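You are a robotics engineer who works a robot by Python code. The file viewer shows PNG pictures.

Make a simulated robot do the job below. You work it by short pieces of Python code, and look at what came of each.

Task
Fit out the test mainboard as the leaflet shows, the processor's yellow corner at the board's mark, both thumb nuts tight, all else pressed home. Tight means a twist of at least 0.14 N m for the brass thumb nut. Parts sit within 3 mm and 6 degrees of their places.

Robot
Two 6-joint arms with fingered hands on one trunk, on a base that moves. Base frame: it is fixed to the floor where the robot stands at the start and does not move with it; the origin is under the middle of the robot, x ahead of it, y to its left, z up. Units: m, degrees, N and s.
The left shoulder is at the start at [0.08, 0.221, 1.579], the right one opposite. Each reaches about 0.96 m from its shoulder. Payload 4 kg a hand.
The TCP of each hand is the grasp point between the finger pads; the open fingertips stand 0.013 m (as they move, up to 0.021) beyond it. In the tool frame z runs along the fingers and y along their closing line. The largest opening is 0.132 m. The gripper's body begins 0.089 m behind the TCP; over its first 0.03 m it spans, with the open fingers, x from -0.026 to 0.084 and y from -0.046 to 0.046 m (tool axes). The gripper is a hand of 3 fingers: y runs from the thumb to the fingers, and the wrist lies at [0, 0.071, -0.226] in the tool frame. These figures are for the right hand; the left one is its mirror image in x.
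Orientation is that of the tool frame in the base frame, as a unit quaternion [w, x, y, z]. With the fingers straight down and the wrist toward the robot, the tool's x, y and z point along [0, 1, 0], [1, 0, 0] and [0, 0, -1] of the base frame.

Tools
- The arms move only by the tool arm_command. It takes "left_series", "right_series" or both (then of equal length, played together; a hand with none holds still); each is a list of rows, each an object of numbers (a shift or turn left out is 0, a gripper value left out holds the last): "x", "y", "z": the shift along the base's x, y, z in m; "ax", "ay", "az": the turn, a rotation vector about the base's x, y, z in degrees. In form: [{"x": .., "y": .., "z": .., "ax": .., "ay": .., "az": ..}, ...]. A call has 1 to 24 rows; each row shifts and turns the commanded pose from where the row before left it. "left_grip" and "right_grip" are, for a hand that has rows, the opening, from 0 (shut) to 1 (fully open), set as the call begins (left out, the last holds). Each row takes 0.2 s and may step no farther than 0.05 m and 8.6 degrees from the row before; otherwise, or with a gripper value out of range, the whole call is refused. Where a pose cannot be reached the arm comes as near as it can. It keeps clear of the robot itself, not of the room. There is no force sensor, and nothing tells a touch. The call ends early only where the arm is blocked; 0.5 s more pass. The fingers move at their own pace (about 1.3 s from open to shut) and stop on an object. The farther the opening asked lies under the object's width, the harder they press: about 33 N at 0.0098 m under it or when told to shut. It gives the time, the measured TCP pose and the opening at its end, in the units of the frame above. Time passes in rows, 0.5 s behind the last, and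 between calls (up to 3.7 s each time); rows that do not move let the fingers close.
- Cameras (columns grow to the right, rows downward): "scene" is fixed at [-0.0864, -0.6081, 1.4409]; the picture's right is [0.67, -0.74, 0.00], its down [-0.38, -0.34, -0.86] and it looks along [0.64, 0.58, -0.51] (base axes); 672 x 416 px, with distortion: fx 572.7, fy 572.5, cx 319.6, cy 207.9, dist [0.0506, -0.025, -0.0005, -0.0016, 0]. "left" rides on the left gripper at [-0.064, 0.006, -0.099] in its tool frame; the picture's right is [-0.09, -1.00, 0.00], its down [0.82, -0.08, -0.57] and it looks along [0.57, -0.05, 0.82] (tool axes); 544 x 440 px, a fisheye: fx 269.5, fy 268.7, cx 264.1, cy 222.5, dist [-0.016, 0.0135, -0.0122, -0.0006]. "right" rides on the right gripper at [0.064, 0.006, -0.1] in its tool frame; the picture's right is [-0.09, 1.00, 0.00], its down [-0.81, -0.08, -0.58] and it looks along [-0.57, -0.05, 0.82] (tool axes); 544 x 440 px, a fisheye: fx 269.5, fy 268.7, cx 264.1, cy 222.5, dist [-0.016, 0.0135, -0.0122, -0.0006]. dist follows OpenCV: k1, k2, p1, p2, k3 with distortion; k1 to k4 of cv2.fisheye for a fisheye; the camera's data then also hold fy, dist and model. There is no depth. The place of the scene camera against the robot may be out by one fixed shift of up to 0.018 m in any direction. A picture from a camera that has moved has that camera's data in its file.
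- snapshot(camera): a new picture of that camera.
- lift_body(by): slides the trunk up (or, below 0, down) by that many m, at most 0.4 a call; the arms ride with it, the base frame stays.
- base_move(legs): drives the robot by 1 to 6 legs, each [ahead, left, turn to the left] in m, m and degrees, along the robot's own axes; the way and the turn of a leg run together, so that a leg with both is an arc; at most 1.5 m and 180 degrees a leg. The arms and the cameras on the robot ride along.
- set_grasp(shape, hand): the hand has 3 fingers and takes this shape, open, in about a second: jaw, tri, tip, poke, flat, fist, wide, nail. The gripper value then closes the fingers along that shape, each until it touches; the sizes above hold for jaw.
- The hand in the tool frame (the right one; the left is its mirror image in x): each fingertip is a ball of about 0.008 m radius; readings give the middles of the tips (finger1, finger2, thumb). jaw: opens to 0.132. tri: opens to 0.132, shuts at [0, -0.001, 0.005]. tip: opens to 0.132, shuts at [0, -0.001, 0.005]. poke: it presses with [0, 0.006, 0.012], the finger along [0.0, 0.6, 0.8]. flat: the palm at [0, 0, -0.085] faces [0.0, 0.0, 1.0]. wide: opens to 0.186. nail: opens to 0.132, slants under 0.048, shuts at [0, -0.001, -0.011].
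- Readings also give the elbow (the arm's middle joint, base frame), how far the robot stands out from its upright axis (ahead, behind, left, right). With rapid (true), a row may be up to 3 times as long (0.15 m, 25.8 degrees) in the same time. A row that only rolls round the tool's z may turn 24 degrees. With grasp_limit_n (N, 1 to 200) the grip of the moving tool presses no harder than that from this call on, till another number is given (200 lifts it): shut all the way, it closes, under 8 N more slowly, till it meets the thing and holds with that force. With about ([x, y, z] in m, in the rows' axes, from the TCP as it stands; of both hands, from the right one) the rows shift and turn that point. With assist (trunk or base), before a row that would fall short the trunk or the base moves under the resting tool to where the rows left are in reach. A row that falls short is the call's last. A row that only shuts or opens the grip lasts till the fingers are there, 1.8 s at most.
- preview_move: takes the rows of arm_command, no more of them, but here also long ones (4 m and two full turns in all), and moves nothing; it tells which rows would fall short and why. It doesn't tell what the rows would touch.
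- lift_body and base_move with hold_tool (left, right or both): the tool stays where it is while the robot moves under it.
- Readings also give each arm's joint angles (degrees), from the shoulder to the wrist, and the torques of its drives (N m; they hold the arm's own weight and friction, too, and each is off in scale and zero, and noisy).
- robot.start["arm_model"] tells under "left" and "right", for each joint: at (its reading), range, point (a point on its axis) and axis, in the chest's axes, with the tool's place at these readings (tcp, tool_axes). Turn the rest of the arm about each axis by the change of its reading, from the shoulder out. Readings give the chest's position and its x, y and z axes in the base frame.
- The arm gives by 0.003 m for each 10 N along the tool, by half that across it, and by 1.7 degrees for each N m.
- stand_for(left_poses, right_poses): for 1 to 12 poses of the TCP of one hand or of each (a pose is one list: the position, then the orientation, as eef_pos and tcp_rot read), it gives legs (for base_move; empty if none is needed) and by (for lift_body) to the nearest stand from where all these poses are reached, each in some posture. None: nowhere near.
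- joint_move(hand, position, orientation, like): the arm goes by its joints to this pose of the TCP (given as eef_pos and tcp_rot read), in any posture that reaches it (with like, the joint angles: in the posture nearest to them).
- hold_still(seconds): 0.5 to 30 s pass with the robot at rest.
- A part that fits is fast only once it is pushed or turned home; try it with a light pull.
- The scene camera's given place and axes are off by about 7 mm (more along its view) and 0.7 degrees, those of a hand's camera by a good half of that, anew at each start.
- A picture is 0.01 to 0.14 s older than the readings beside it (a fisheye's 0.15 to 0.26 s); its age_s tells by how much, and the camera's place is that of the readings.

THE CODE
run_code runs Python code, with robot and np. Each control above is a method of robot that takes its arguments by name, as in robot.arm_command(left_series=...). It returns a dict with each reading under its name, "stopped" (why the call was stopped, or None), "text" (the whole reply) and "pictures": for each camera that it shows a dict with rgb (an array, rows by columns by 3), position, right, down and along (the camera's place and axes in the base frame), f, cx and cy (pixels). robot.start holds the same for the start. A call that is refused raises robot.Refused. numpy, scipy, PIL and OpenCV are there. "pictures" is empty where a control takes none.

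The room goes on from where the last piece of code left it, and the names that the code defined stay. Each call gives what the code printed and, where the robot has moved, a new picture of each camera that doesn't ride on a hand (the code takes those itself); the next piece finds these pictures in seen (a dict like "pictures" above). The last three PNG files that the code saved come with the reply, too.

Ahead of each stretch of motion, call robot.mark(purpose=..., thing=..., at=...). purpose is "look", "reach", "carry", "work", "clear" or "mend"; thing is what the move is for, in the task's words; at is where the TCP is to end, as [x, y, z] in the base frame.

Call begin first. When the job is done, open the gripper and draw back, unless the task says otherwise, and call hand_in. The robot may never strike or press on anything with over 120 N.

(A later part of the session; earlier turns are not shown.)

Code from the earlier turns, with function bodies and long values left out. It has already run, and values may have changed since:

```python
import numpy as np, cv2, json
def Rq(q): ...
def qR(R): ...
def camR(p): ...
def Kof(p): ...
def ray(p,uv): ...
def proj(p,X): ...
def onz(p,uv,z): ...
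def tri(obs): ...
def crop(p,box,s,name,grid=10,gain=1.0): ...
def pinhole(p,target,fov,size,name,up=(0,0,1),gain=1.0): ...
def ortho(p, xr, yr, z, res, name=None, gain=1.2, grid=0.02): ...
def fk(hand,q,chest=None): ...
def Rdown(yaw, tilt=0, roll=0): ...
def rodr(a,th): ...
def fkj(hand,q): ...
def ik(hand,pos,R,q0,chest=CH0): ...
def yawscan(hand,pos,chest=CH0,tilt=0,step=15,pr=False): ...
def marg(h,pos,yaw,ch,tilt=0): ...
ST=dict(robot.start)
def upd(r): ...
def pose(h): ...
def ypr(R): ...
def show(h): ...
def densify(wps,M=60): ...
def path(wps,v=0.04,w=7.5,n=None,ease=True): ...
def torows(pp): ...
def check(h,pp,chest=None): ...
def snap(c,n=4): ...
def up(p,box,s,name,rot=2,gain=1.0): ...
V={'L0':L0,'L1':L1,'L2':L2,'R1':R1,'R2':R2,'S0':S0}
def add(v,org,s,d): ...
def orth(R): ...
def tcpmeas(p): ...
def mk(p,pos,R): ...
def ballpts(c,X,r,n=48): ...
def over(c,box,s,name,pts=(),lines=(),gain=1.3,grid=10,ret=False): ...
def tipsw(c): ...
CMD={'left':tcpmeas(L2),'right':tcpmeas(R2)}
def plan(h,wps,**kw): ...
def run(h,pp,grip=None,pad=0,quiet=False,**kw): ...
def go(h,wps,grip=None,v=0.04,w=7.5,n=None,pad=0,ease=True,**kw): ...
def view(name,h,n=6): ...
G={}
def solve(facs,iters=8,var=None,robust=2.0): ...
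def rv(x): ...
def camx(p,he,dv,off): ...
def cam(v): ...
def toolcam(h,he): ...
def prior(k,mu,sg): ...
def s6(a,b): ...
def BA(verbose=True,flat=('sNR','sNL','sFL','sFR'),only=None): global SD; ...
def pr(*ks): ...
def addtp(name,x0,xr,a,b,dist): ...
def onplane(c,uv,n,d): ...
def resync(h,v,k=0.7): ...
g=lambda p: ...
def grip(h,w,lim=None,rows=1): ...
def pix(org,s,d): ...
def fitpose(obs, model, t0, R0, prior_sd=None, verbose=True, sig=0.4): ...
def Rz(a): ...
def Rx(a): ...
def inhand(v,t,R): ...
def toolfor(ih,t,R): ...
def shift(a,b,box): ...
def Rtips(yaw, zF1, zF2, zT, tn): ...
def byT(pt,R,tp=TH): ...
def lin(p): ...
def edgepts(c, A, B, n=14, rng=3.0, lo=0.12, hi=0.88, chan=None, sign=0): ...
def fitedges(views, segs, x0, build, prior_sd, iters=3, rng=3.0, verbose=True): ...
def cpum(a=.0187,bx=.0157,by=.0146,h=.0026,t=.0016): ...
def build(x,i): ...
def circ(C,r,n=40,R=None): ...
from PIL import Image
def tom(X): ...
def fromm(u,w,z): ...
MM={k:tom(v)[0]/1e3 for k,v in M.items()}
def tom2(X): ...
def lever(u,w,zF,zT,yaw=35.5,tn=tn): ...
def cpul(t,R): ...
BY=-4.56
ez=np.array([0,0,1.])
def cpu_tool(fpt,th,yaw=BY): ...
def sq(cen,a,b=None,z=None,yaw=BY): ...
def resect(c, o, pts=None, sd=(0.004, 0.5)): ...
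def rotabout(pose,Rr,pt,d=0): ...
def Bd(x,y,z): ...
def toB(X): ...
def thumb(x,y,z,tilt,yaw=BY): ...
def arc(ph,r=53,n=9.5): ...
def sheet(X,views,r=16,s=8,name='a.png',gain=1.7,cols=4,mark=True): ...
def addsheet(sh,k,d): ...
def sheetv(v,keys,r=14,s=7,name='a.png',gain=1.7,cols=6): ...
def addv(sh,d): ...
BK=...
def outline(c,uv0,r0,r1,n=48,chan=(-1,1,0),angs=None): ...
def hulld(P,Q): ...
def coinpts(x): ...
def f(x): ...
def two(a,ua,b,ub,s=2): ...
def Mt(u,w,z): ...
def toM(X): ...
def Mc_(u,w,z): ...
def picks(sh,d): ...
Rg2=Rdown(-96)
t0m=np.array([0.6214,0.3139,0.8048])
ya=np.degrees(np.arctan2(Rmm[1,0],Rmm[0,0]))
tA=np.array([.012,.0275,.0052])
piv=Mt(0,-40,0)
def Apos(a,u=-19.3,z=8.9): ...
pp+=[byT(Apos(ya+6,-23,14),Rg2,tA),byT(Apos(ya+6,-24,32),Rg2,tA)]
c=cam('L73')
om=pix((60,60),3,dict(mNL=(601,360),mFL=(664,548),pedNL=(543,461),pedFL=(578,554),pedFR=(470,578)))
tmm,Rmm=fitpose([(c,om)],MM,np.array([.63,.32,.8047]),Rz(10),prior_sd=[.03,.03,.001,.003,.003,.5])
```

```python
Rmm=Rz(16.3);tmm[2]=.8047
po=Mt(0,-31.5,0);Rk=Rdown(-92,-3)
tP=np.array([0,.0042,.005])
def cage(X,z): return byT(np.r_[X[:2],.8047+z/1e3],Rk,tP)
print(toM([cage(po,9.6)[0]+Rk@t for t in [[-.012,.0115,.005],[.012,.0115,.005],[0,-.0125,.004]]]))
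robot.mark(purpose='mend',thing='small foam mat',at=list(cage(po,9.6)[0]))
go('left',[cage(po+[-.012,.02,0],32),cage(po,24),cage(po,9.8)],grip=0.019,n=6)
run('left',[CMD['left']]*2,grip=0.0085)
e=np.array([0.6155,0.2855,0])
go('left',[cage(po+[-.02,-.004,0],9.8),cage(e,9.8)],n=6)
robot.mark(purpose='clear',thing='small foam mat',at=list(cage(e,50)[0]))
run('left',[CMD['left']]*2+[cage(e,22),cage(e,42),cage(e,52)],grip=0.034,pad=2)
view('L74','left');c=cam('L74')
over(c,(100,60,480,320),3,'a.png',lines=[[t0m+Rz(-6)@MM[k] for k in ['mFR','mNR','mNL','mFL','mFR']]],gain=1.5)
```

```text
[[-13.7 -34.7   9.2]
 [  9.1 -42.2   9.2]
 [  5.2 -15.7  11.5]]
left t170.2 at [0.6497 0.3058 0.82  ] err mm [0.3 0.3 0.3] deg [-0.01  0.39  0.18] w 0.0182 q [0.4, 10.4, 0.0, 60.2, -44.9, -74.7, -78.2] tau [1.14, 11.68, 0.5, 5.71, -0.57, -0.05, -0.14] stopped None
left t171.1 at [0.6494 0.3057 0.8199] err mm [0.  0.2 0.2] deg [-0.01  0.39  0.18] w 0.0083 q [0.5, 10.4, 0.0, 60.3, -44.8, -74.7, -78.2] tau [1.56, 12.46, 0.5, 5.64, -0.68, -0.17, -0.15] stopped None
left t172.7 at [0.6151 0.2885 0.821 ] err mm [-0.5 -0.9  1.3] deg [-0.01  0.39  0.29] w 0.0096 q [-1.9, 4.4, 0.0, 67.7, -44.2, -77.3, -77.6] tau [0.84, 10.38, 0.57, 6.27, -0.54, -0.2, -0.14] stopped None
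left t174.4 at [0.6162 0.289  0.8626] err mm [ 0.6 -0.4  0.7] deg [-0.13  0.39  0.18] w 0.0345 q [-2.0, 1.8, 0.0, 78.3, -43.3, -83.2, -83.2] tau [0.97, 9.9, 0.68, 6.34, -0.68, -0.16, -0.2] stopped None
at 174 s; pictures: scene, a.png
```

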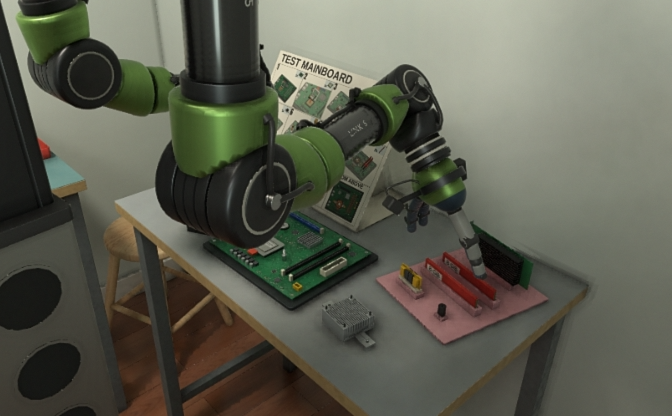

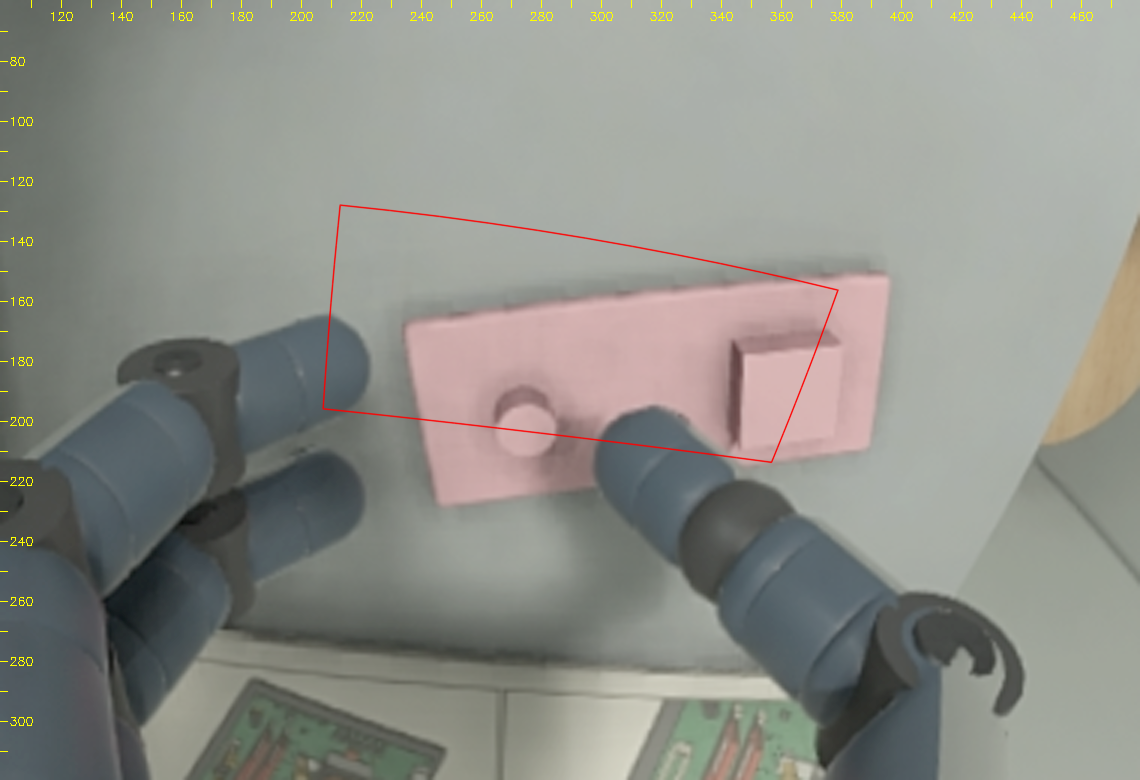

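```python
om=pix((100,60),3,dict(mNL=(889,275),mFL=(869,448),mNR=(405,326),mFR=(440,505),pedNL=(841,345),pedNR=(742,353),post=(526,430)))
tmm,Rmm=fitpose([(c,om)],MM,np.array([.63,.32,.8047]),Rz(10),prior_sd=[.03,.03,.001,.003,.003,.5])
print((tmm-t0m)*1e3)
# header and buzzer geometry
c48=cam('L48')
for k,v in pix((390,220),10,dict(oFL=(609,343),oFR=(757,338),oNR=(714,473),oNL=(575,474),iFL=(636,371),iFR=(724,371),iNR=(697,448),iNL=(604,449),bFL=(565,305),bNL=(528,418))).items():
    print(k,toB(onz(c48,v,G['yel'][2] if k[0]!='b' else .8183))[0]-toB(G['yel'])[0])
for v in('R1','R2','R3','S0'):
    pass
ims=[]
yawb=np.degrees(np.arctan2(*(G['bFR']-G['bNR'])[1::-1]));print(yawb,np.degrees(np.arctan2(*(G['bNL']-G['bNR'])[1::-1]))-90)
for v in('R1','R3','S0','L1'):
    cc=cam(v);u=proj(cc,G['buz']-ez*.012)[0].round().astype(int)
    ims.append(over(cc,(u[0]-18,u[1]-18,u[0]+18,u[1]+18),9,'a.png',lines=[circ(G['buz'],.0048),sq(G['buz'],.0025,.004,z=.8095,yaw=-19),sq(G['buz'],.0055,.007,z=.8046,yaw=-19)],gain=2.0,grid=0))
Image.fromarray(np.hstack(ims)).save('a.png')
```

```text
t [0.6316 0.3333 0.8056] ypr [ 1.063e+01 -1.000e-02  9.000e-02] sd [0.25 0.19 0.44] [0.2  0.17 0.18] rms px 0.38
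[10.20077775 19.41971428  0.76668135]
oFL [4.9 8.  0. ]
oFR [ 5.4 -7.3  0. ]
oNR [-5.1 -7.8  0. ]
oNL [-4.9  6.9  0. ]
iFL [2.8 4.3 0. ]
iFR [ 2.8 -4.9  0. ]
iNR [-3.1 -4.9  0. ]
iNL [-3.   4.8  0. ]
bFL [ 4.7  7.  -6.5]
bNL [-3.9  7.  -6.5]
-19.16514858859143 -19.107702135772513
at 174 s; pictures: a.png
```

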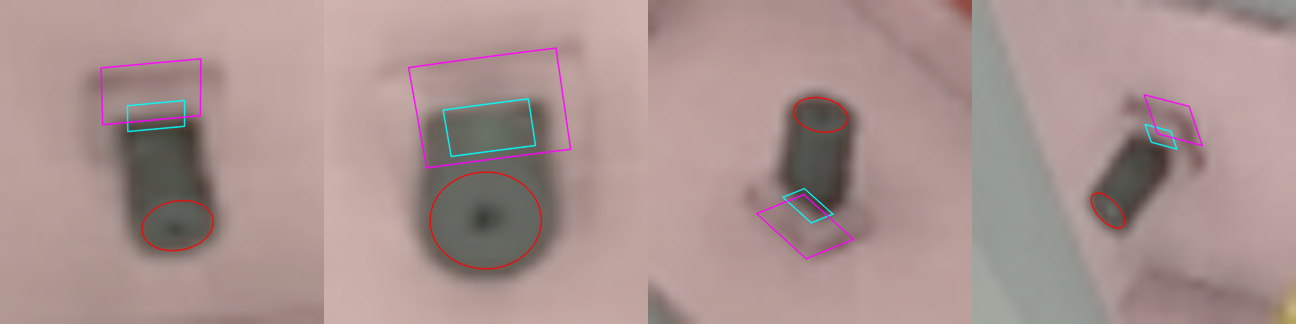

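```python
MY=-19.14
Rb=Rdown(MY+90)
tZ=np.array([0,.004,.005])
hov=byT(G['buz']+ez*.018,Rb,tZ)
pp=plan('right',[(hov[0]+[0,0,.03],Rdown(MY+90,0,-3)),hov],v=.035)
print(len(pp),check('right',pp))
robot.mark(purpose='reach',thing='buzzer (small black plug)',at=list(hov[0]-ez*.022))
pp=plan('right',[(hov[0]+[0,0,.03],Rdown(MY+90,0,-3)),hov],n=7)
run('right',pp,grip=0.022,pad=3,grasp_limit_n=200)
view('R4','right');c=cam('R4');print(ST['right_fingertips'])
over(c,(200,130,340,260),7,'a.png',lines=[circ(G['buz'],.006)],pts=[tipsw(c)],gain=1.7)
Image.fromarray(V['R4']['rgb']).resize((1088,880),Image.LANCZOS).save('b.png')
```

```text
5 ([15, 15, 16, 18, 20], array([ -1.,  -1.,   0.,  81., -37., -95., -68.]))
right t177.0 at [ 0.572  -0.2791  0.853 ] err mm [ 2.2 -0.5 -0.7] deg [-0.25 -0.07 -0.09] w 0.0237 q [-1.7, -1.0, 0.0, 80.5, -37.2, -94.8, -67.2] tau [-1.02, 6.23, -2.19, 9.29, -0.42, -0.37, 0.36] stopped None
[[0.0118, 0.0186, 0.0043], [-0.0121, 0.0184, 0.0042], [0.0003, -0.0196, 0.0045]]
at 177 s; pictures: scene, a.png, b.png
```

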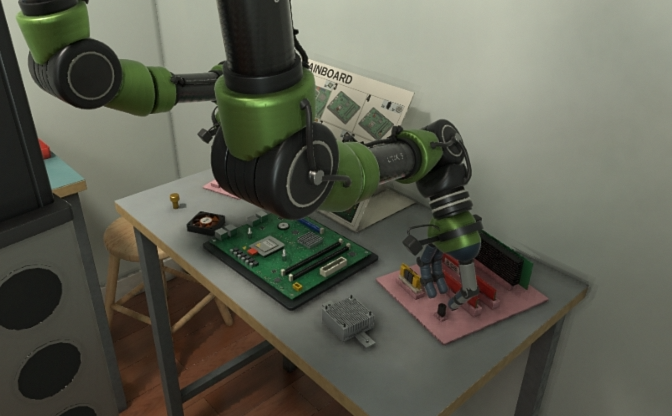

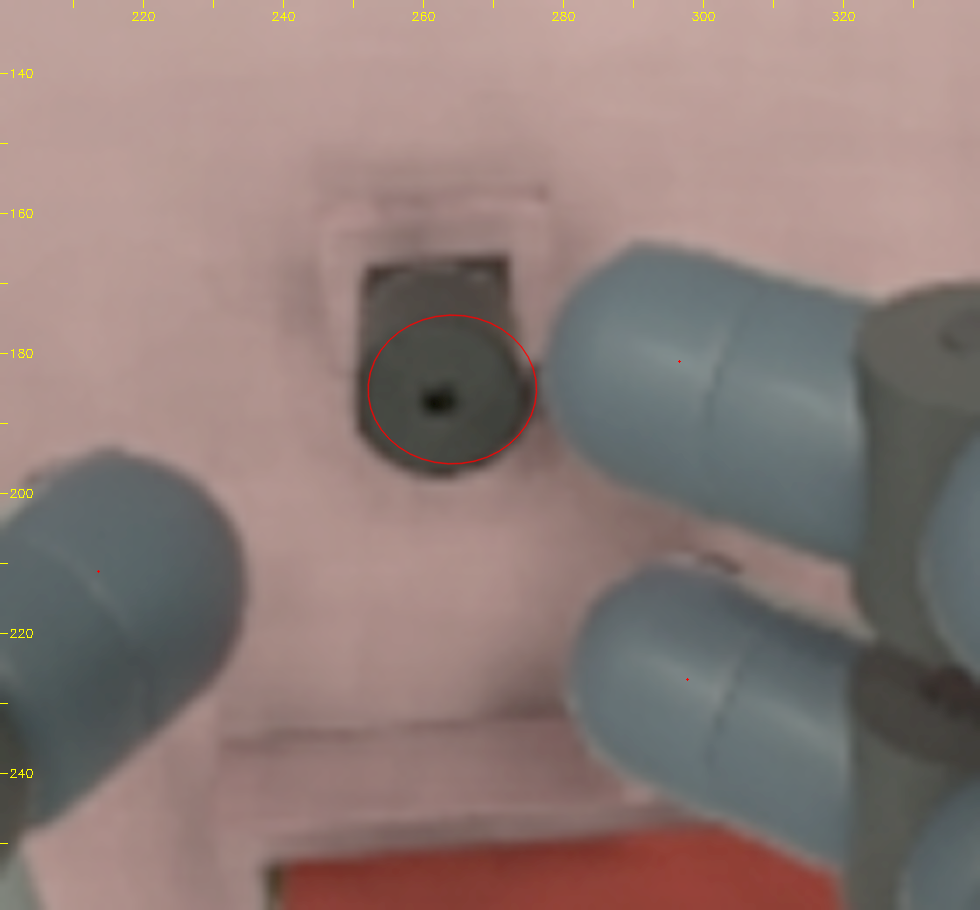

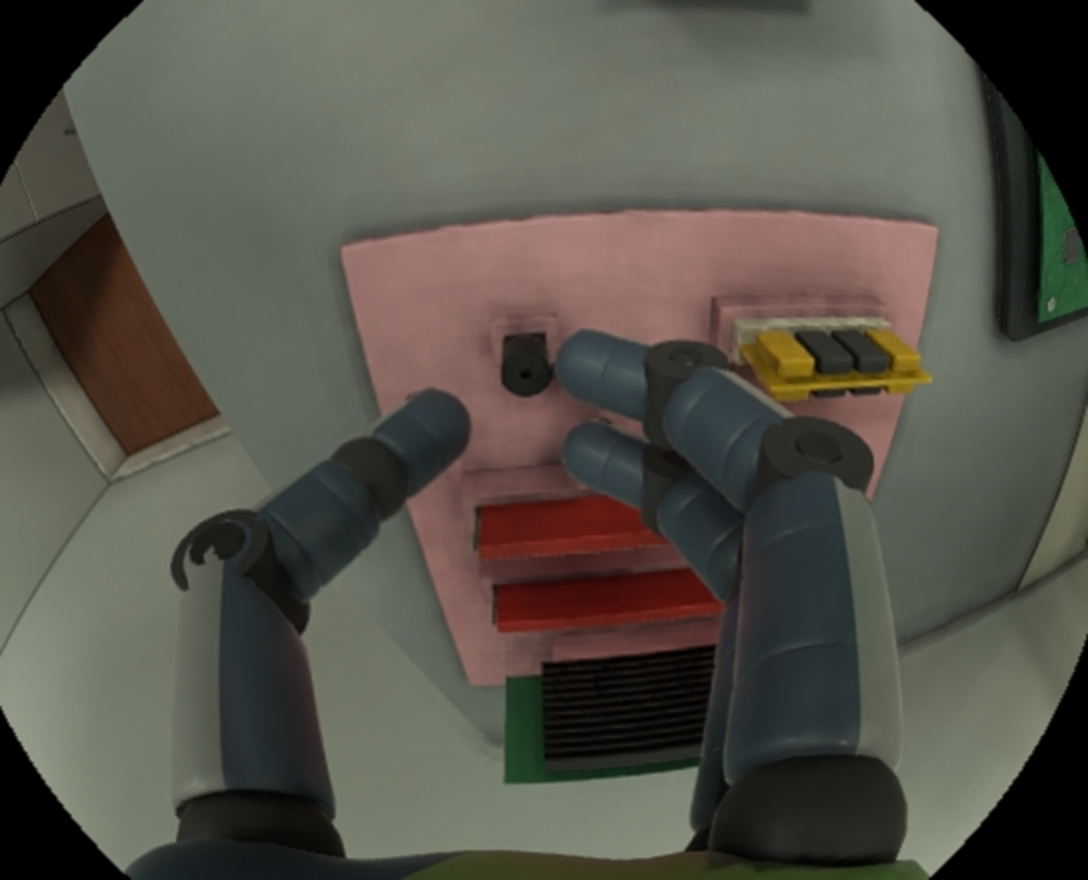

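```python
add('R4',(200,130),7,dict(buz=(438,400)))
s4=sheetv('R4',['bNL','bNR','bFR','sFR','cF'],name='a.png')
view('S3','scene');G['dv_S3']=G['dv_S0'];crop(V['S3'],(400,270,490,330),10,'b.png',gain=1.8)
```

```text
at 177 s; pictures: a.png, b.png
```

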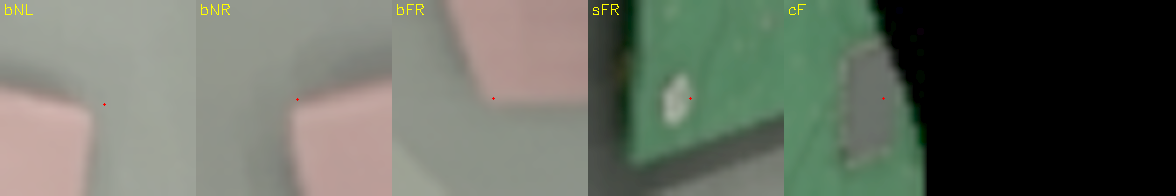

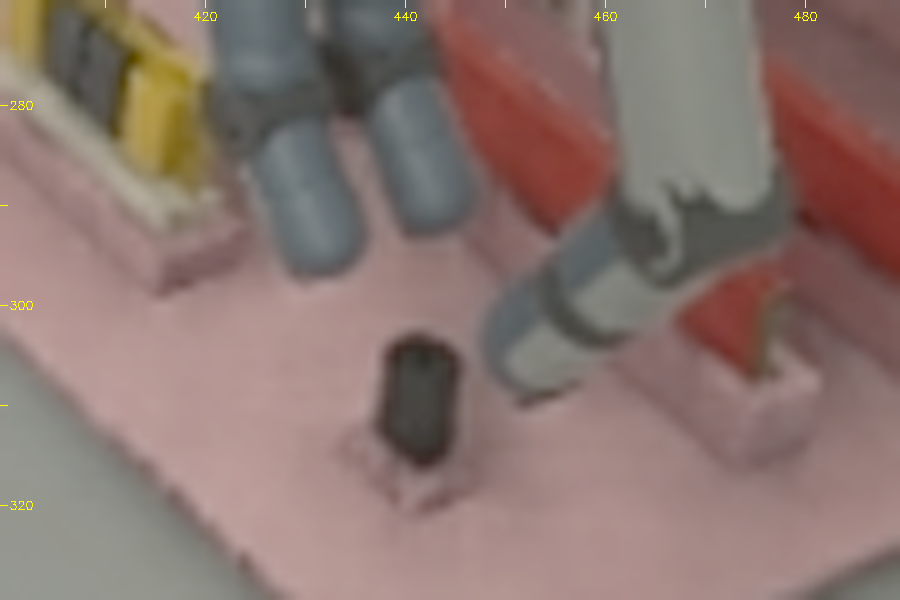

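```python
addv(s4,dict(bNL=(93,115),bNR=(292,113),bFR=(486,103),sFR=(677,100),cF=(868,103)))
BA(only=['R3','R4']);print(G['buz'],SD['buz']*1e3)
c=cam('R4');tt,Rt=c['tcp'];e=Rt.T@(G['buz']-tt);print('buzzer top in tool',e*1e3, 'cmd-true',(CMD['right'][0]-tt)*1e3)
p,R=CMD['right'];tg=p+R@(e-np.array([0,.0045,.0045-.0045]))
print(tg)
robot.mark(purpose='reach',thing='buzzer (small black plug)',at=list(tg))
run('right',[(p,R)]+[(p+np.r_[(tg-p)[:2],(tg-p)[2]*k],R) for k in(.35,.75,1)],pad=0)
run('right',[CMD['right']]*3,grip=0.003,pad=1)
view('R5','right');c=cam('R5');print(ST['right_fingertips'])
over(c,(210,150,330,260),8,'a.png',lines=[circ(G['buz'],.006)],pts=[tipsw(c)],gain=1.7)
```

```text
he_left [-0.28 -0.96  1.18] [ 0.43 -0.11 -0.07] sd [0.33 0.31 0.61] [0.06 0.07 0.08]
he_right [-0.63  2.44  1.31] [-0.51 -0.02  0.18] sd [0.38 0.38 0.62] [0.11 0.15 0.1 ]
off_right [ 0.27  0.01 -0.55] [ 0.01  0.04 -0.02] sd [0.65 0.74 0.61] [0.09 0.09 0.09]
odo [-0.38  0.48  0.02] [ 0. -0. -0.] sd [0.56 0.55 0.1 ] [0.01 0.01 0.07]
R3 [-0.3 -0.5 -0.5] [-0.07  0.04  0.01] rms 0.29 []
R4 [-0.4  0.7  0.3] [0.11 0.04 0.02] rms 0.27 []
[ 0.57113452 -0.27523045  0.83068692] [0.77639228 0.77698849 0.99654136]
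buzzer top in tool [ 1.24734386  2.95065108 22.31543397] cmd-true [-1.52388872 -0.19606871  0.69195853]
[ 0.56814257 -0.27962711  0.83138601]
right t178.0 at [ 0.5705 -0.2788  0.8308] err mm [ 2.4  0.8 -0.6] deg [-0.25 -0.07 -0.09] w 0.0226 q [-1.5, -0.2, 0.0, 75.8, -37.1, -91.6, -65.0] tau [-1.18, 5.91, -2.25, 8.05, -0.5, -0.17, 0.43] stopped None
right t179.9 at [ 0.5704 -0.2786  0.8309] err mm [ 2.3  1.  -0.5] deg [-0.25 -0.07 -0.09] w 0.0051 q [-1.5, -0.2, 0.0, 75.8, -37.1, -91.5, -65.0] tau [-0.4, 6.18, -2.47, 7.95, -0.67, -0.43, 0.37] stopped None
[[0.0123, 0.0087, 0.005], [-0.012, 0.0092, 0.0045], [0.0001, -0.01, 0.0028]]
at 180 s; pictures: scene, a.png
```

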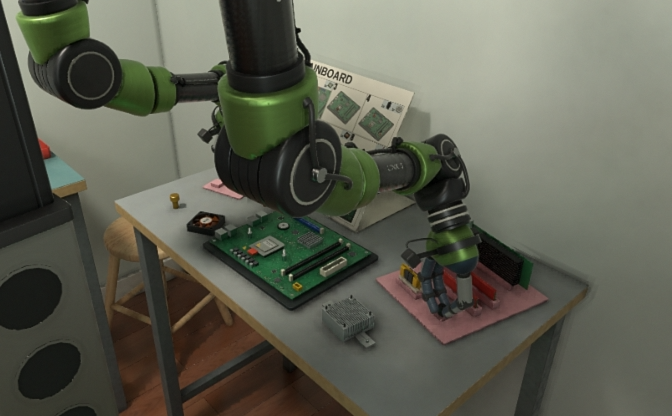

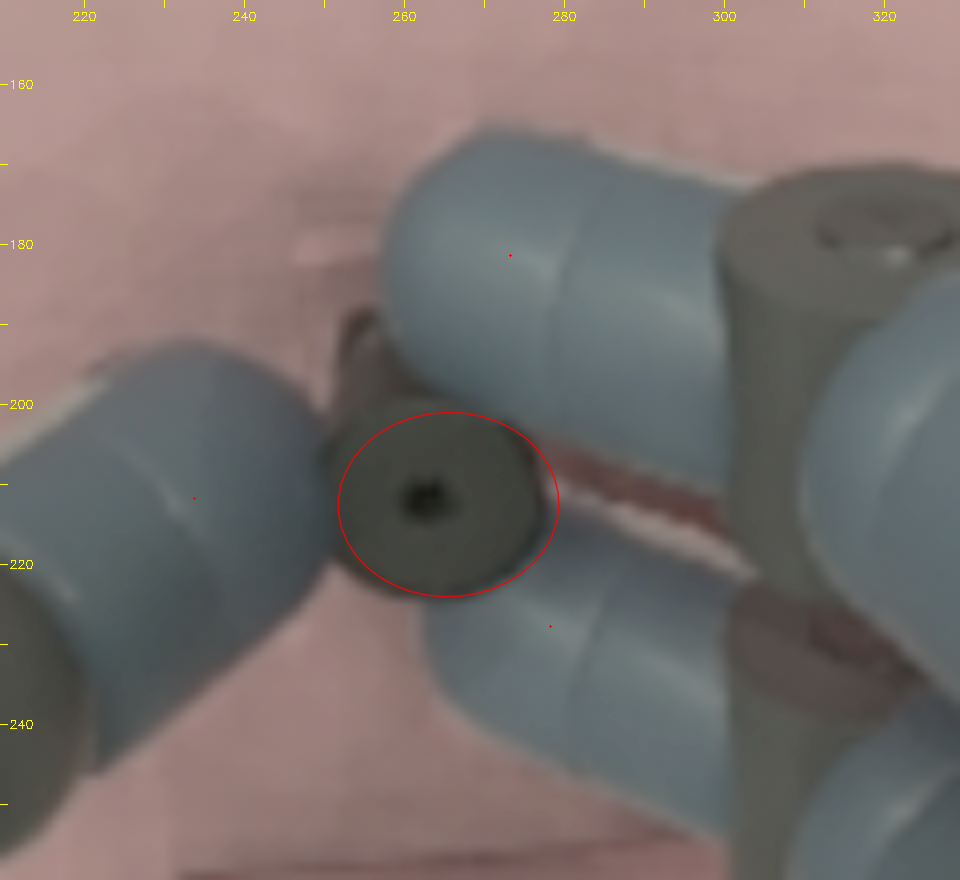

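```python
p,R=CMD['right']
robot.mark(purpose='carry',thing='buzzer (small black plug)',at=list(p+ez*.035))
run('right',[(p,R)]+[(p+ez*z,R) for z in(.005,.014,.026,.035)],pad=2)
view('R6','right');c=cam('R6');print(ST['right_fingertips'])
over(c,(210,140,330,250),8,'a.png',pts=[tipsw(c)],gain=1.7)
view('S4','scene');G['dv_S4']=G['dv_S0'];crop(V['S4'],(405,265,485,330),12,'b.png',gain=1.8)
```

```text
right t181.7 at [ 0.57   -0.2794  0.8674] err mm [1.9 0.2 1. ] deg [-0.25 -0.07 -0.09] w 0.0026 q [-1.4, -1.8, 0.0, 83.8, -37.4, -96.5, -68.9] tau [-0.79, 5.86, -2.44, 8.77, -0.46, -0.31, 0.4] stopped None
[[0.0123, 0.0087, 0.005], [-0.0112, 0.0091, 0.0049], [-0.0001, -0.011, 0.004]]
at 182 s; pictures: scene, a.png, b.png
```

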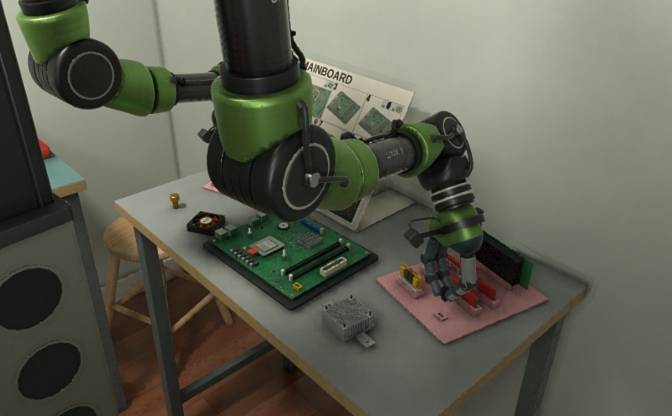

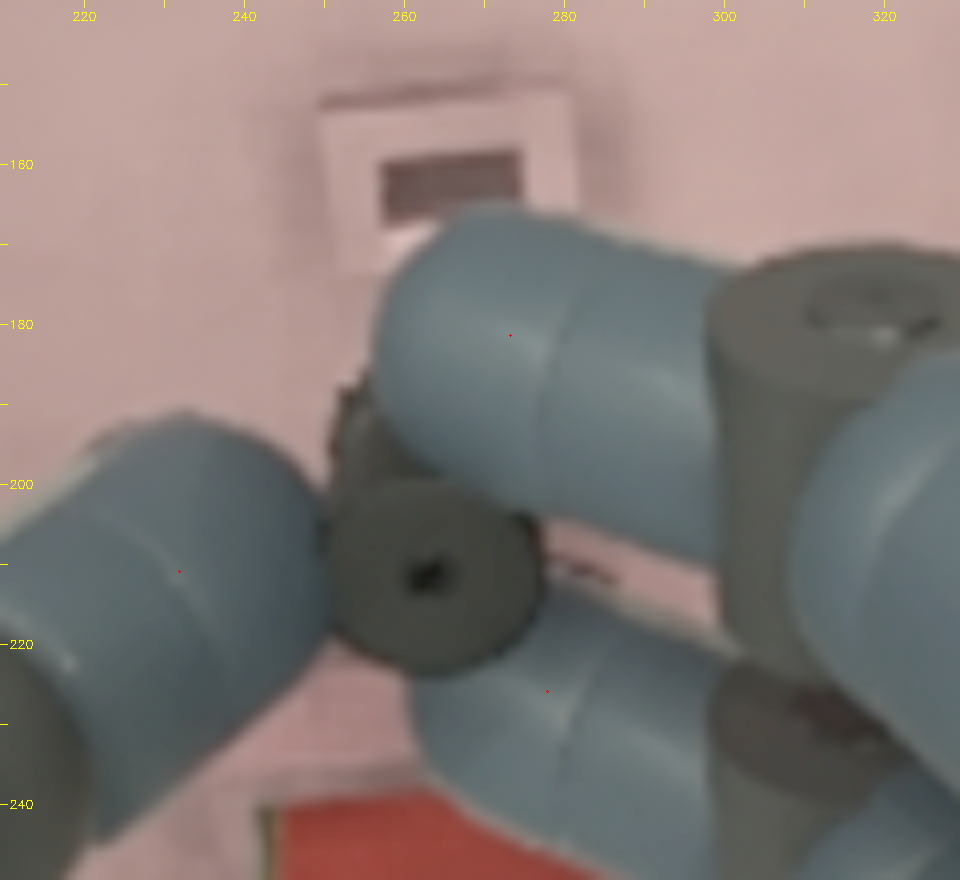

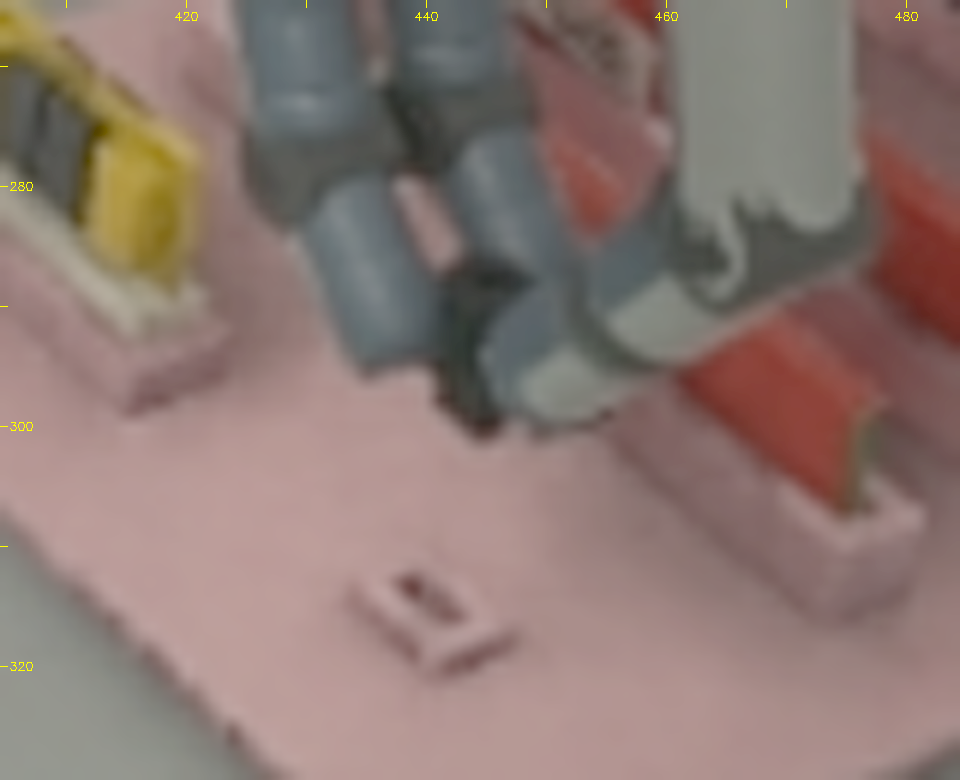

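```python
pk=pix((210,140),8,dict(a=(382,163),b=(522,151),c=(384,228),oa=(320,108),ob=(570,88)))
pk4=pix((200,130),7,dict(a=(363,268),b=(509,256)))
ps=pix((405,265),12,dict(c=(432,597)))
for k in 'ab': print(tri([(cam('R6'),pk[k]),(cam('R4'),pk4[k])]))
Rmy=Rz(MY)
for z in(.808,.8095,.811):
    print(z,{k:((onz(c,v,z)[0]-G['buz'])@Rmy*1e3).round(1)[:2].tolist() for k,v in pk.items()},((onz(cam('S4'),ps['c'],z)[0]-G['buz'])@Rmy*1e3).round(1))
tcR=toolcam('right',G['he_right'])
uv=pix((210,140),8,dict(a=(426,574)))['a']
for z in(-.001,0,.001,.002): print((lambda o,d:(o+d*(z-o[2])/d[2])*1e3)(tcR['position'],ray(tcR,[uv])[0]).round(2))
t5,R5_=cam('R5')['tcp'];print('R5 buz in tool',R5_.T@(G['buz']-t5)*1e3,R5_.T@ez)
t6,R6_=c['tcp'];print(t6-t5)
```

```text
(array([ 0.55930312, -0.27507938,  0.83216866]), [0.4, 0.4])
(array([ 0.56941129, -0.26833348,  0.81454978]), [0.0, 0.0])
0.808 {'a': [-1.3, -4.9], 'b': [-1.3, 6.1], 'c': [4.2, -5.3], 'oa': [-6.4, -9.1], 'ob': [-6.2, 10.1]} [  3.4   3.2 -22.7]
0.8095 {'a': [-1.9, -4.8], 'b': [-1.9, 6.0], 'c': [3.6, -5.2], 'oa': [-7.0, -9.0], 'ob': [-6.7, 10.1]} [  2.2   1.9 -21.2]
0.811 {'a': [-2.5, -4.7], 'b': [-2.5, 6.0], 'c': [2.9, -5.1], 'oa': [-7.5, -8.8], 'ob': [-7.3, 10.0]} [  0.9   0.6 -19.7]
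[ 1.47  3.13 -1.  ]
[0.83 3.07 0.  ]
[0.19 3.01 1.  ]
[-0.45  2.95  2.  ]
R5 buz in tool [-0.09711408  4.1843821  -0.01388122] [-0.00222955 -0.00199809 -0.99999552]
[ 0.00017377 -0.00058085  0.03602487]
at 182 s; pictures: none, as the robot has not moved
```

```python
def rayz(tcam,uv,z): o=tcam['position'];d=ray(tcam,[uv])[0];return o+d*(z-o[2])/d[2]
for nm,uv in pix((210,140),8,dict(cor=(338,388),step=(365,368))).items(): print(nm,[(rayz(tcR,uv,z)*1e3).round(1).tolist() for z in(.0204,.024,.0265)])
hb=np.array([.0003,.0034,.026])
p,R=CMD['right'];Ry=Rdown(BY+90)
dR=p-c['tcp'][0];print(dR*1e3)
hov=byT(G['yel']+ez*.008+[-.0015,0,0],Ry,hb)
pp=plan('right',[(p+[-.02,.02,.016],R),(np.array([.485,-.14,.885]),Rdown(80)),(hov[0]+[.002,-.008,.010],Ry),hov],n=11)
print(check('right',pp))
robot.mark(purpose='carry',thing='buzzer (small black plug)',at=list(hov[0]))
run('right',pp,pad=3)
view('R7','right');c=cam('R7');print(ST['right_fingertips'])
over(c,(210,130,330,240),8,'a.png',lines=[sq(G['yel'],.003,.005),sq(G['yel'],.0051,.0075)],gain=1.7)
view('S5','scene');G['dv_S5']=G['dv_S0'];crop(V['S5'],(260,240,340,305),12,'b.png',gain=1.8)
s7=sheetv('R7',BK,name='c.png')
```

```text
cor [[2.1, -2.2, 20.4], [0.2, -2.5, 24.0], [-1.1, -2.8, 26.5]]
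step [[3.3, -0.4, 20.4], [1.4, -0.6, 24.0], [0.2, -0.8, 26.5]]
[-1.69312746  0.10211532 -0.32005066]
([18, 16, 13, 11, 10, 8, 6, 4, 4, 3, 2, 3], array([ -45.,   -7.,    0.,   88.,  -26., -111.,  -44.]))
right t184.7 at [ 0.4565 -0.0614  0.8588] err mm [0.4 0.7 0.2] deg [-0.34  0.01 -0.03] w 0.0022 q [-45.2, -6.6, 0.0, 87.2, -26.7, -111.2, -43.2] tau [-0.84, 3.9, -2.04, 8.26, -0.23, -0.39, 0.22] stopped None
[[0.0124, 0.0091, 0.0063], [-0.0114, 0.0087, 0.0059], [-0.0001, -0.011, 0.004]]
at 185 s; pictures: scene, a.png, b.png, c.png
```

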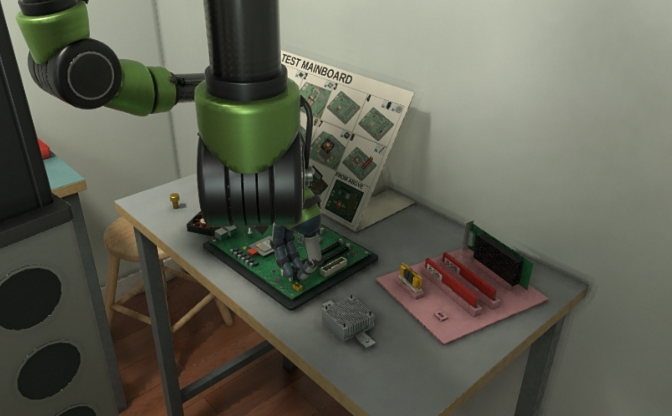

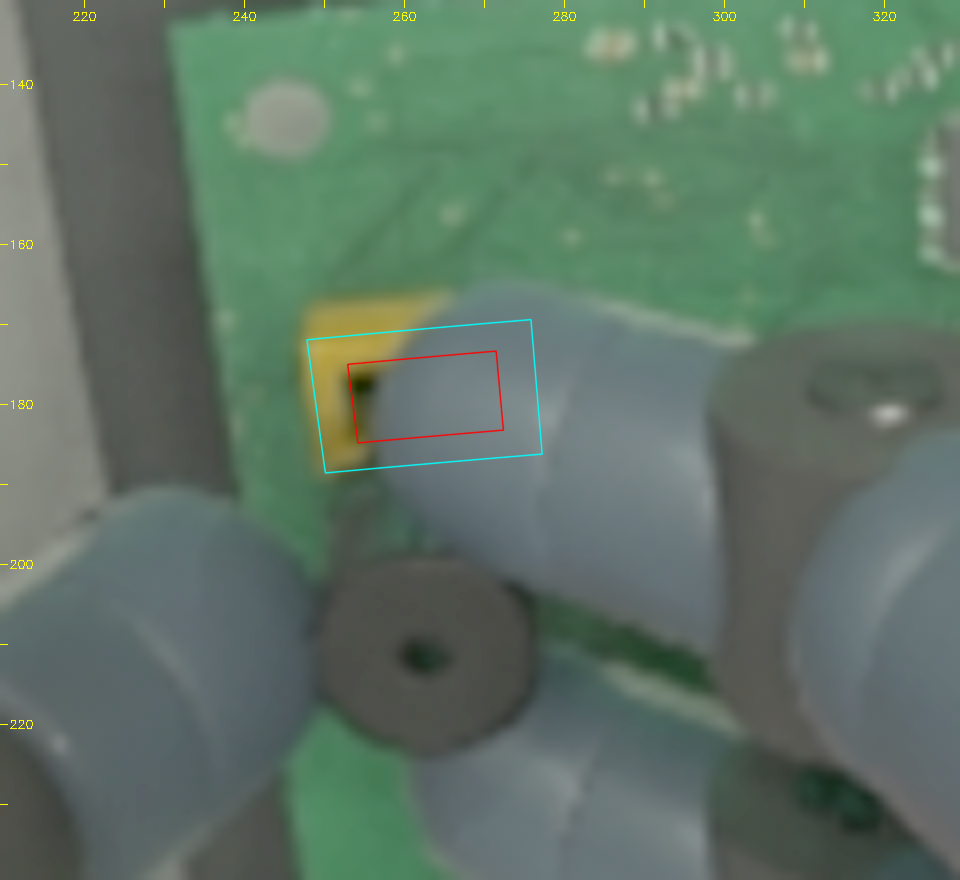

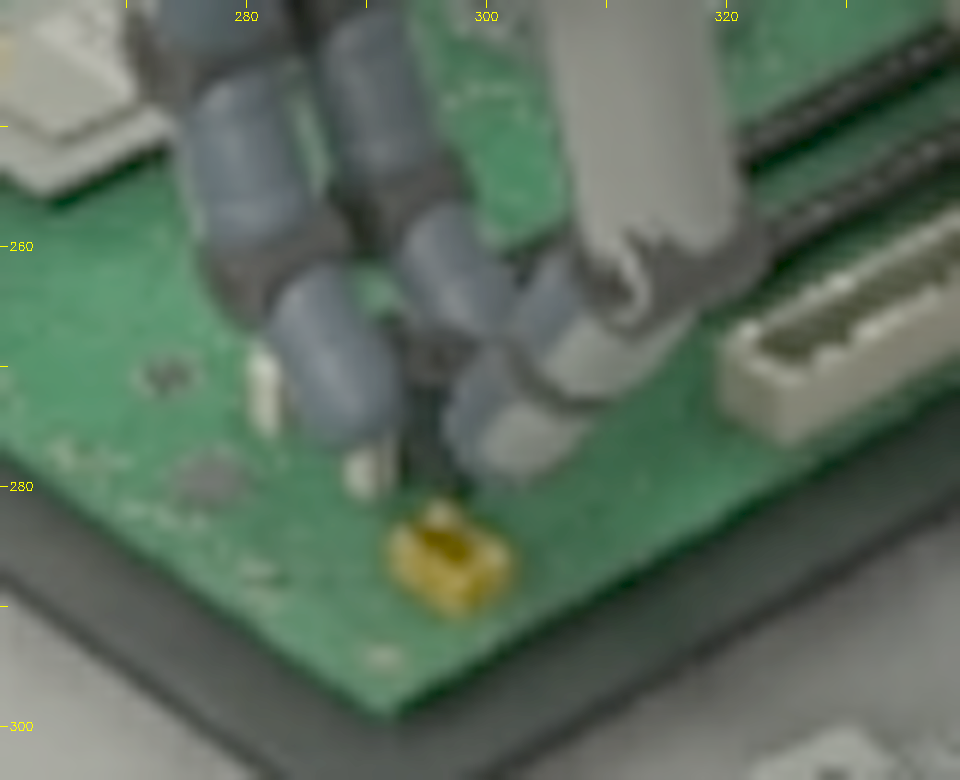

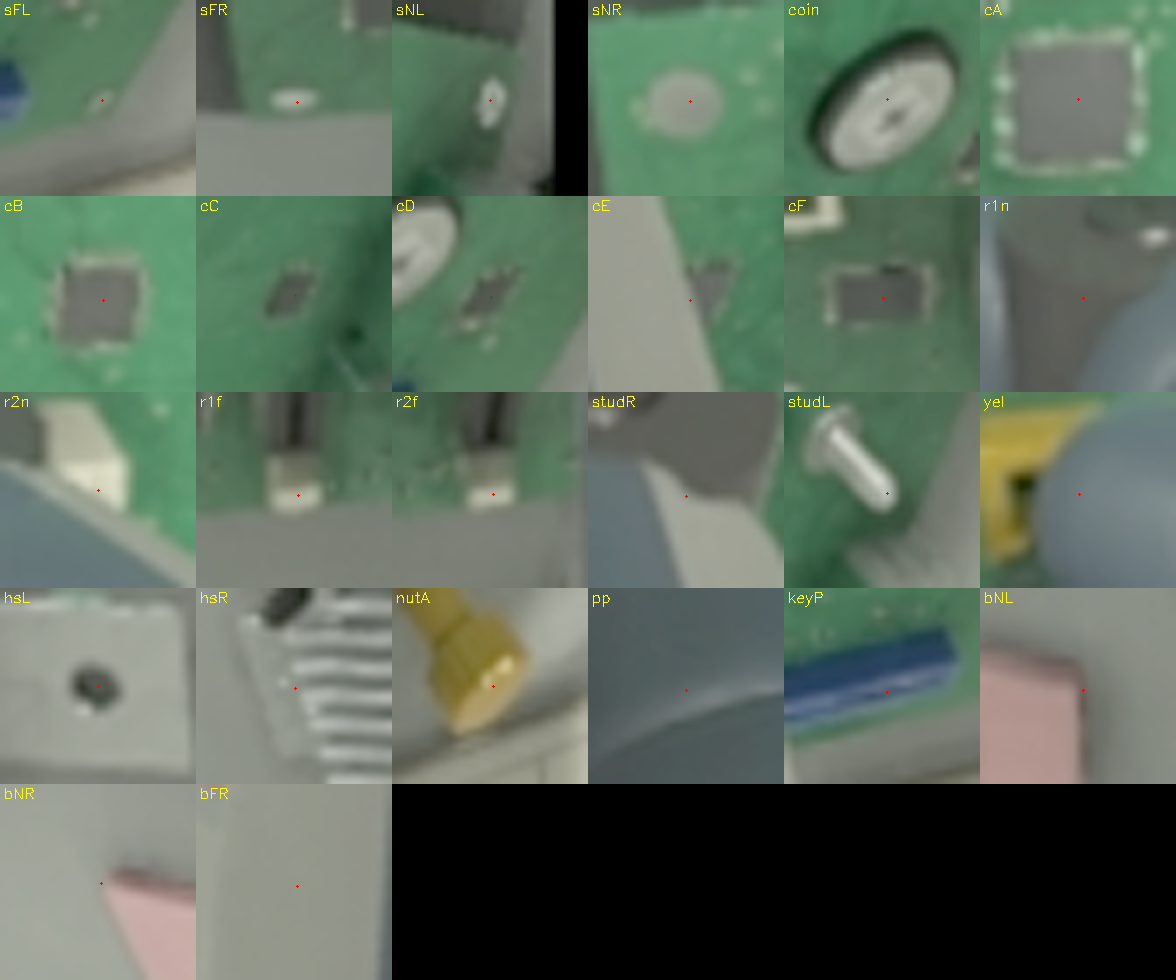

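```python
addv(s7,dict(sFR=(294,99),sNL=(490,103),sNR=(686,103),cA=(1073,100),cB=(99,305),cC=(290,295),cD=(490,296),cF=(878,297),r1f=(296,495),r2f=(491,494),studL=(882,497),hsL=(96,688),bNL=(1079,682),bNR=(102,887)))
BA(only=['R7']);G['dv_S5']=G['dv_S0']
c=cam('R7');tt,Rt=c['tcp']
hb=np.array([0,.003,.026]);e=G['yel']-(tt+Rt@hb);print(G['yel'],e*1e3,'tool z',Rt[:,2])
for k,v in pix((210,130),8,dict(iNR=(349,372),oFR=(319,478))).items(): print(k,toB(onz(c,v,G['yel'][2]))[0]-toB(G['yel'])[0])
p,R=CMD['right'];d=np.r_[e[:2],e[2]-.004]
robot.mark(purpose='carry',thing='buzzer (small black plug)',at=list(p+d))
run('right',[(p,R)]+[(p+np.r_[d[:2],d[2]*k],R) for k in(.25,.5,.7,.85,1)],pad=2)
view('R8','right');c=cam('R8');print(ST['right_fingertips'])
over(c,(210,140,330,250),8,'a.png',lines=[sq(G['yel'],.003,.005),sq(G['yel'],.0051,.0075)],gain=1.7)
view('S6','scene');G['dv_S6']=G['dv_S0'];crop(V['S6'],(260,240,340,305),12,'b.png',gain=1.8)
```

```text
he_left [-0.29 -0.93  1.2 ] [ 0.43 -0.11 -0.08] sd [0.33 0.31 0.6 ] [0.06 0.07 0.08]
he_right [-0.55  2.45  1.37] [-0.51 -0.09  0.17] sd [0.36 0.36 0.61] [0.09 0.13 0.09]
off_right [ 0.17  0.15 -0.56] [ 0.01  0.03 -0.01] sd [0.6  0.66 0.55] [0.08 0.09 0.09]
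odo [-0.35  0.51  0.02] [ 0.    0.   -0.01] sd [0.55 0.54 0.1 ] [0.01 0.01 0.07]
R7 [-0.2  0.2  0.1] [-0.02 -0.05  0.  ] rms 0.30 []
[ 0.45764632 -0.05871645  0.82460646] [ 0.30104019 -0.26438916 -7.70156022] tool z [-7.14296574e-04 -5.74185888e-03 -9.99983260e-01]
iNR [-2.6 -4.6  0. ]
oFR [ 5.3 -7.6  0. ]
right t186.2 at [ 0.4571 -0.0619  0.8478] err mm [0.7 0.5 0.9] deg [-0.34  0.01  0.09] w 0.0021 q [-45.1, -6.3, 0.0, 84.9, -26.4, -109.4, -42.4] tau [-1.03, 4.4, -2.62, 7.0, -0.21, -0.39, 0.35] stopped None
[[0.0125, 0.0087, 0.0048], [-0.0121, 0.0082, 0.0048], [-0.0001, -0.011, 0.004]]
at 186 s; pictures: scene, a.png, b.png
```

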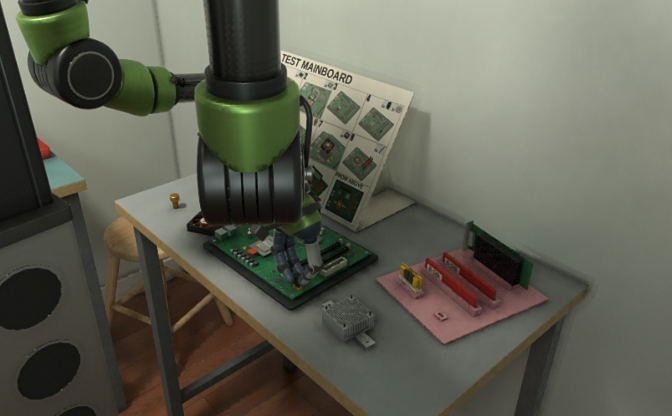

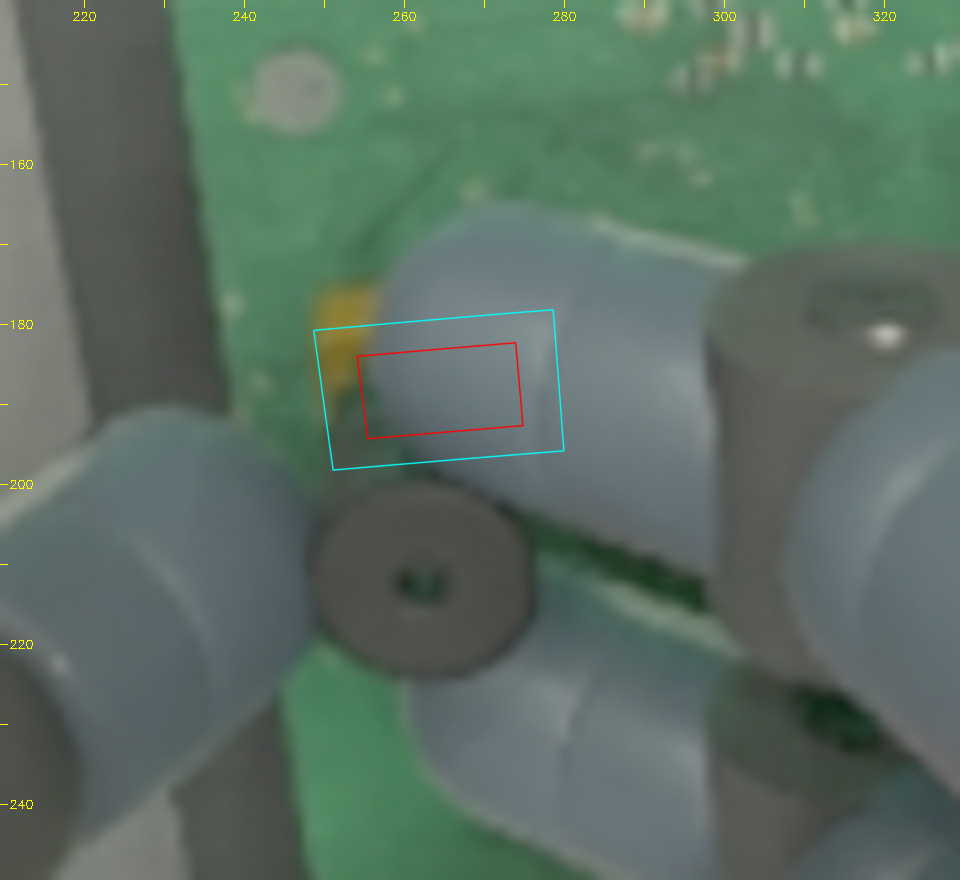

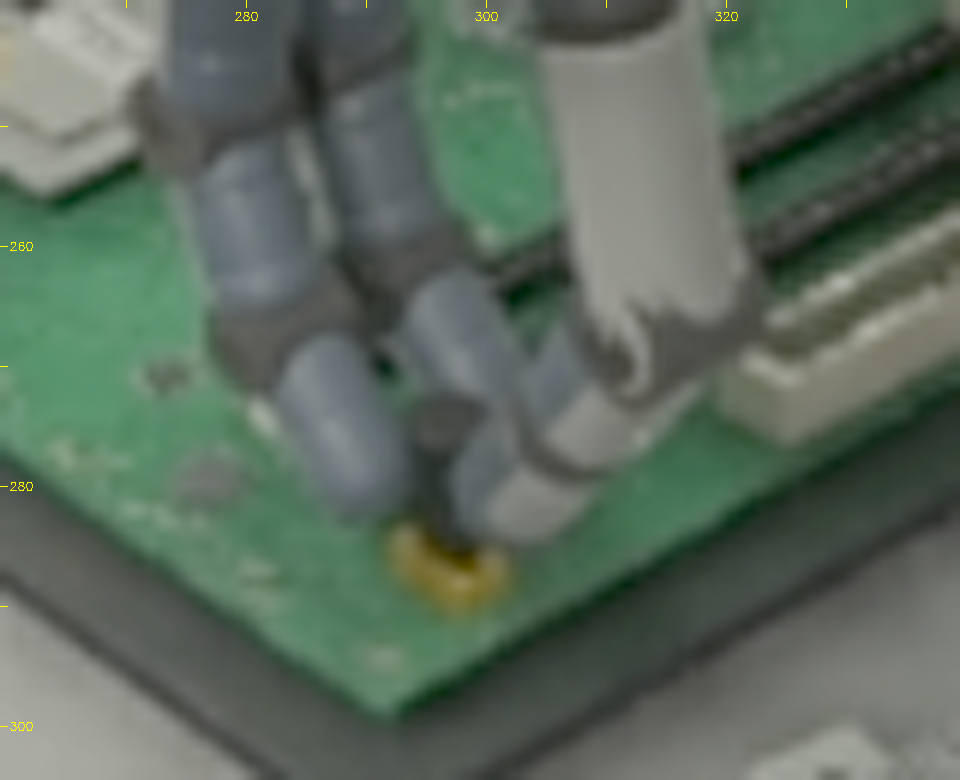

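```python
p,R=CMD['right']
robot.mark(purpose='work',thing='buzzer (small black plug)',at=list(p-ez*.003))
run('right',[(p,R),(p-ez*.0015,R),(p-ez*.003,R)],pad=1)
view('R9','right')
p,R=CMD['right']
run('right',[(p,R)]*2+[(p+ez*.006,R),(p+ez*.016,R),(p+ez*.019,R)],grip=0.014,pad=2)
view('R10','right');c=cam('R10');print(ST['right_fingertips'])
a=over(cam('R9'),(225,155,305,235),7,'a.png',lines=[sq(G['yel'],.003,.005),sq(G['yel'],.0051,.0075)],gain=1.7)
b=over(c,(225,145,305,225),7,'a.png',lines=[sq(G['yel'],.003,.005),sq(G['yel'],.0051,.0075),circ(np.r_[G['yel'][:2],.8445],.006)],gain=1.7);Image.fromarray(np.hstack([a,b])).save('a.png')
view('S7','scene');G['dv_S7']=G['dv_S0'];over(cam('S7'),(270,250,330,305),16,'b.png',lines=[sq(G['yel'],.0051,.0075),circ(np.r_[G['yel'][:2],.8445],.006)],gain=1.8)
```

```text
right t187.0 at [ 0.4577 -0.0614  0.8451] err mm [1.3 1.  1.2] deg [-0.34  0.01  0.09] w 0.0021 q [-45.0, -6.0, 0.0, 84.3, -26.4, -109.0, -42.3] tau [-0.64, 3.92, -2.35, 6.93, -0.25, -0.21, 0.36] stopped None
right t188.8 at [ 0.4593 -0.0622  0.8635] err mm [2.9 0.2 0.6] deg [-0.34  0.01 -0.03] w 0.014 q [-45.0, -6.7, 0.0, 87.9, -26.9, -111.6, -43.6] tau [-1.1, 5.16, -2.19, 7.9, -0.23, -0.48, 0.39] stopped None
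[[0.0115, 0.0148, 0.0049], [-0.0124, 0.0149, 0.0057], [-0.0008, -0.0162, 0.0048]]
at 189 s; pictures: scene, a.png, b.png
```

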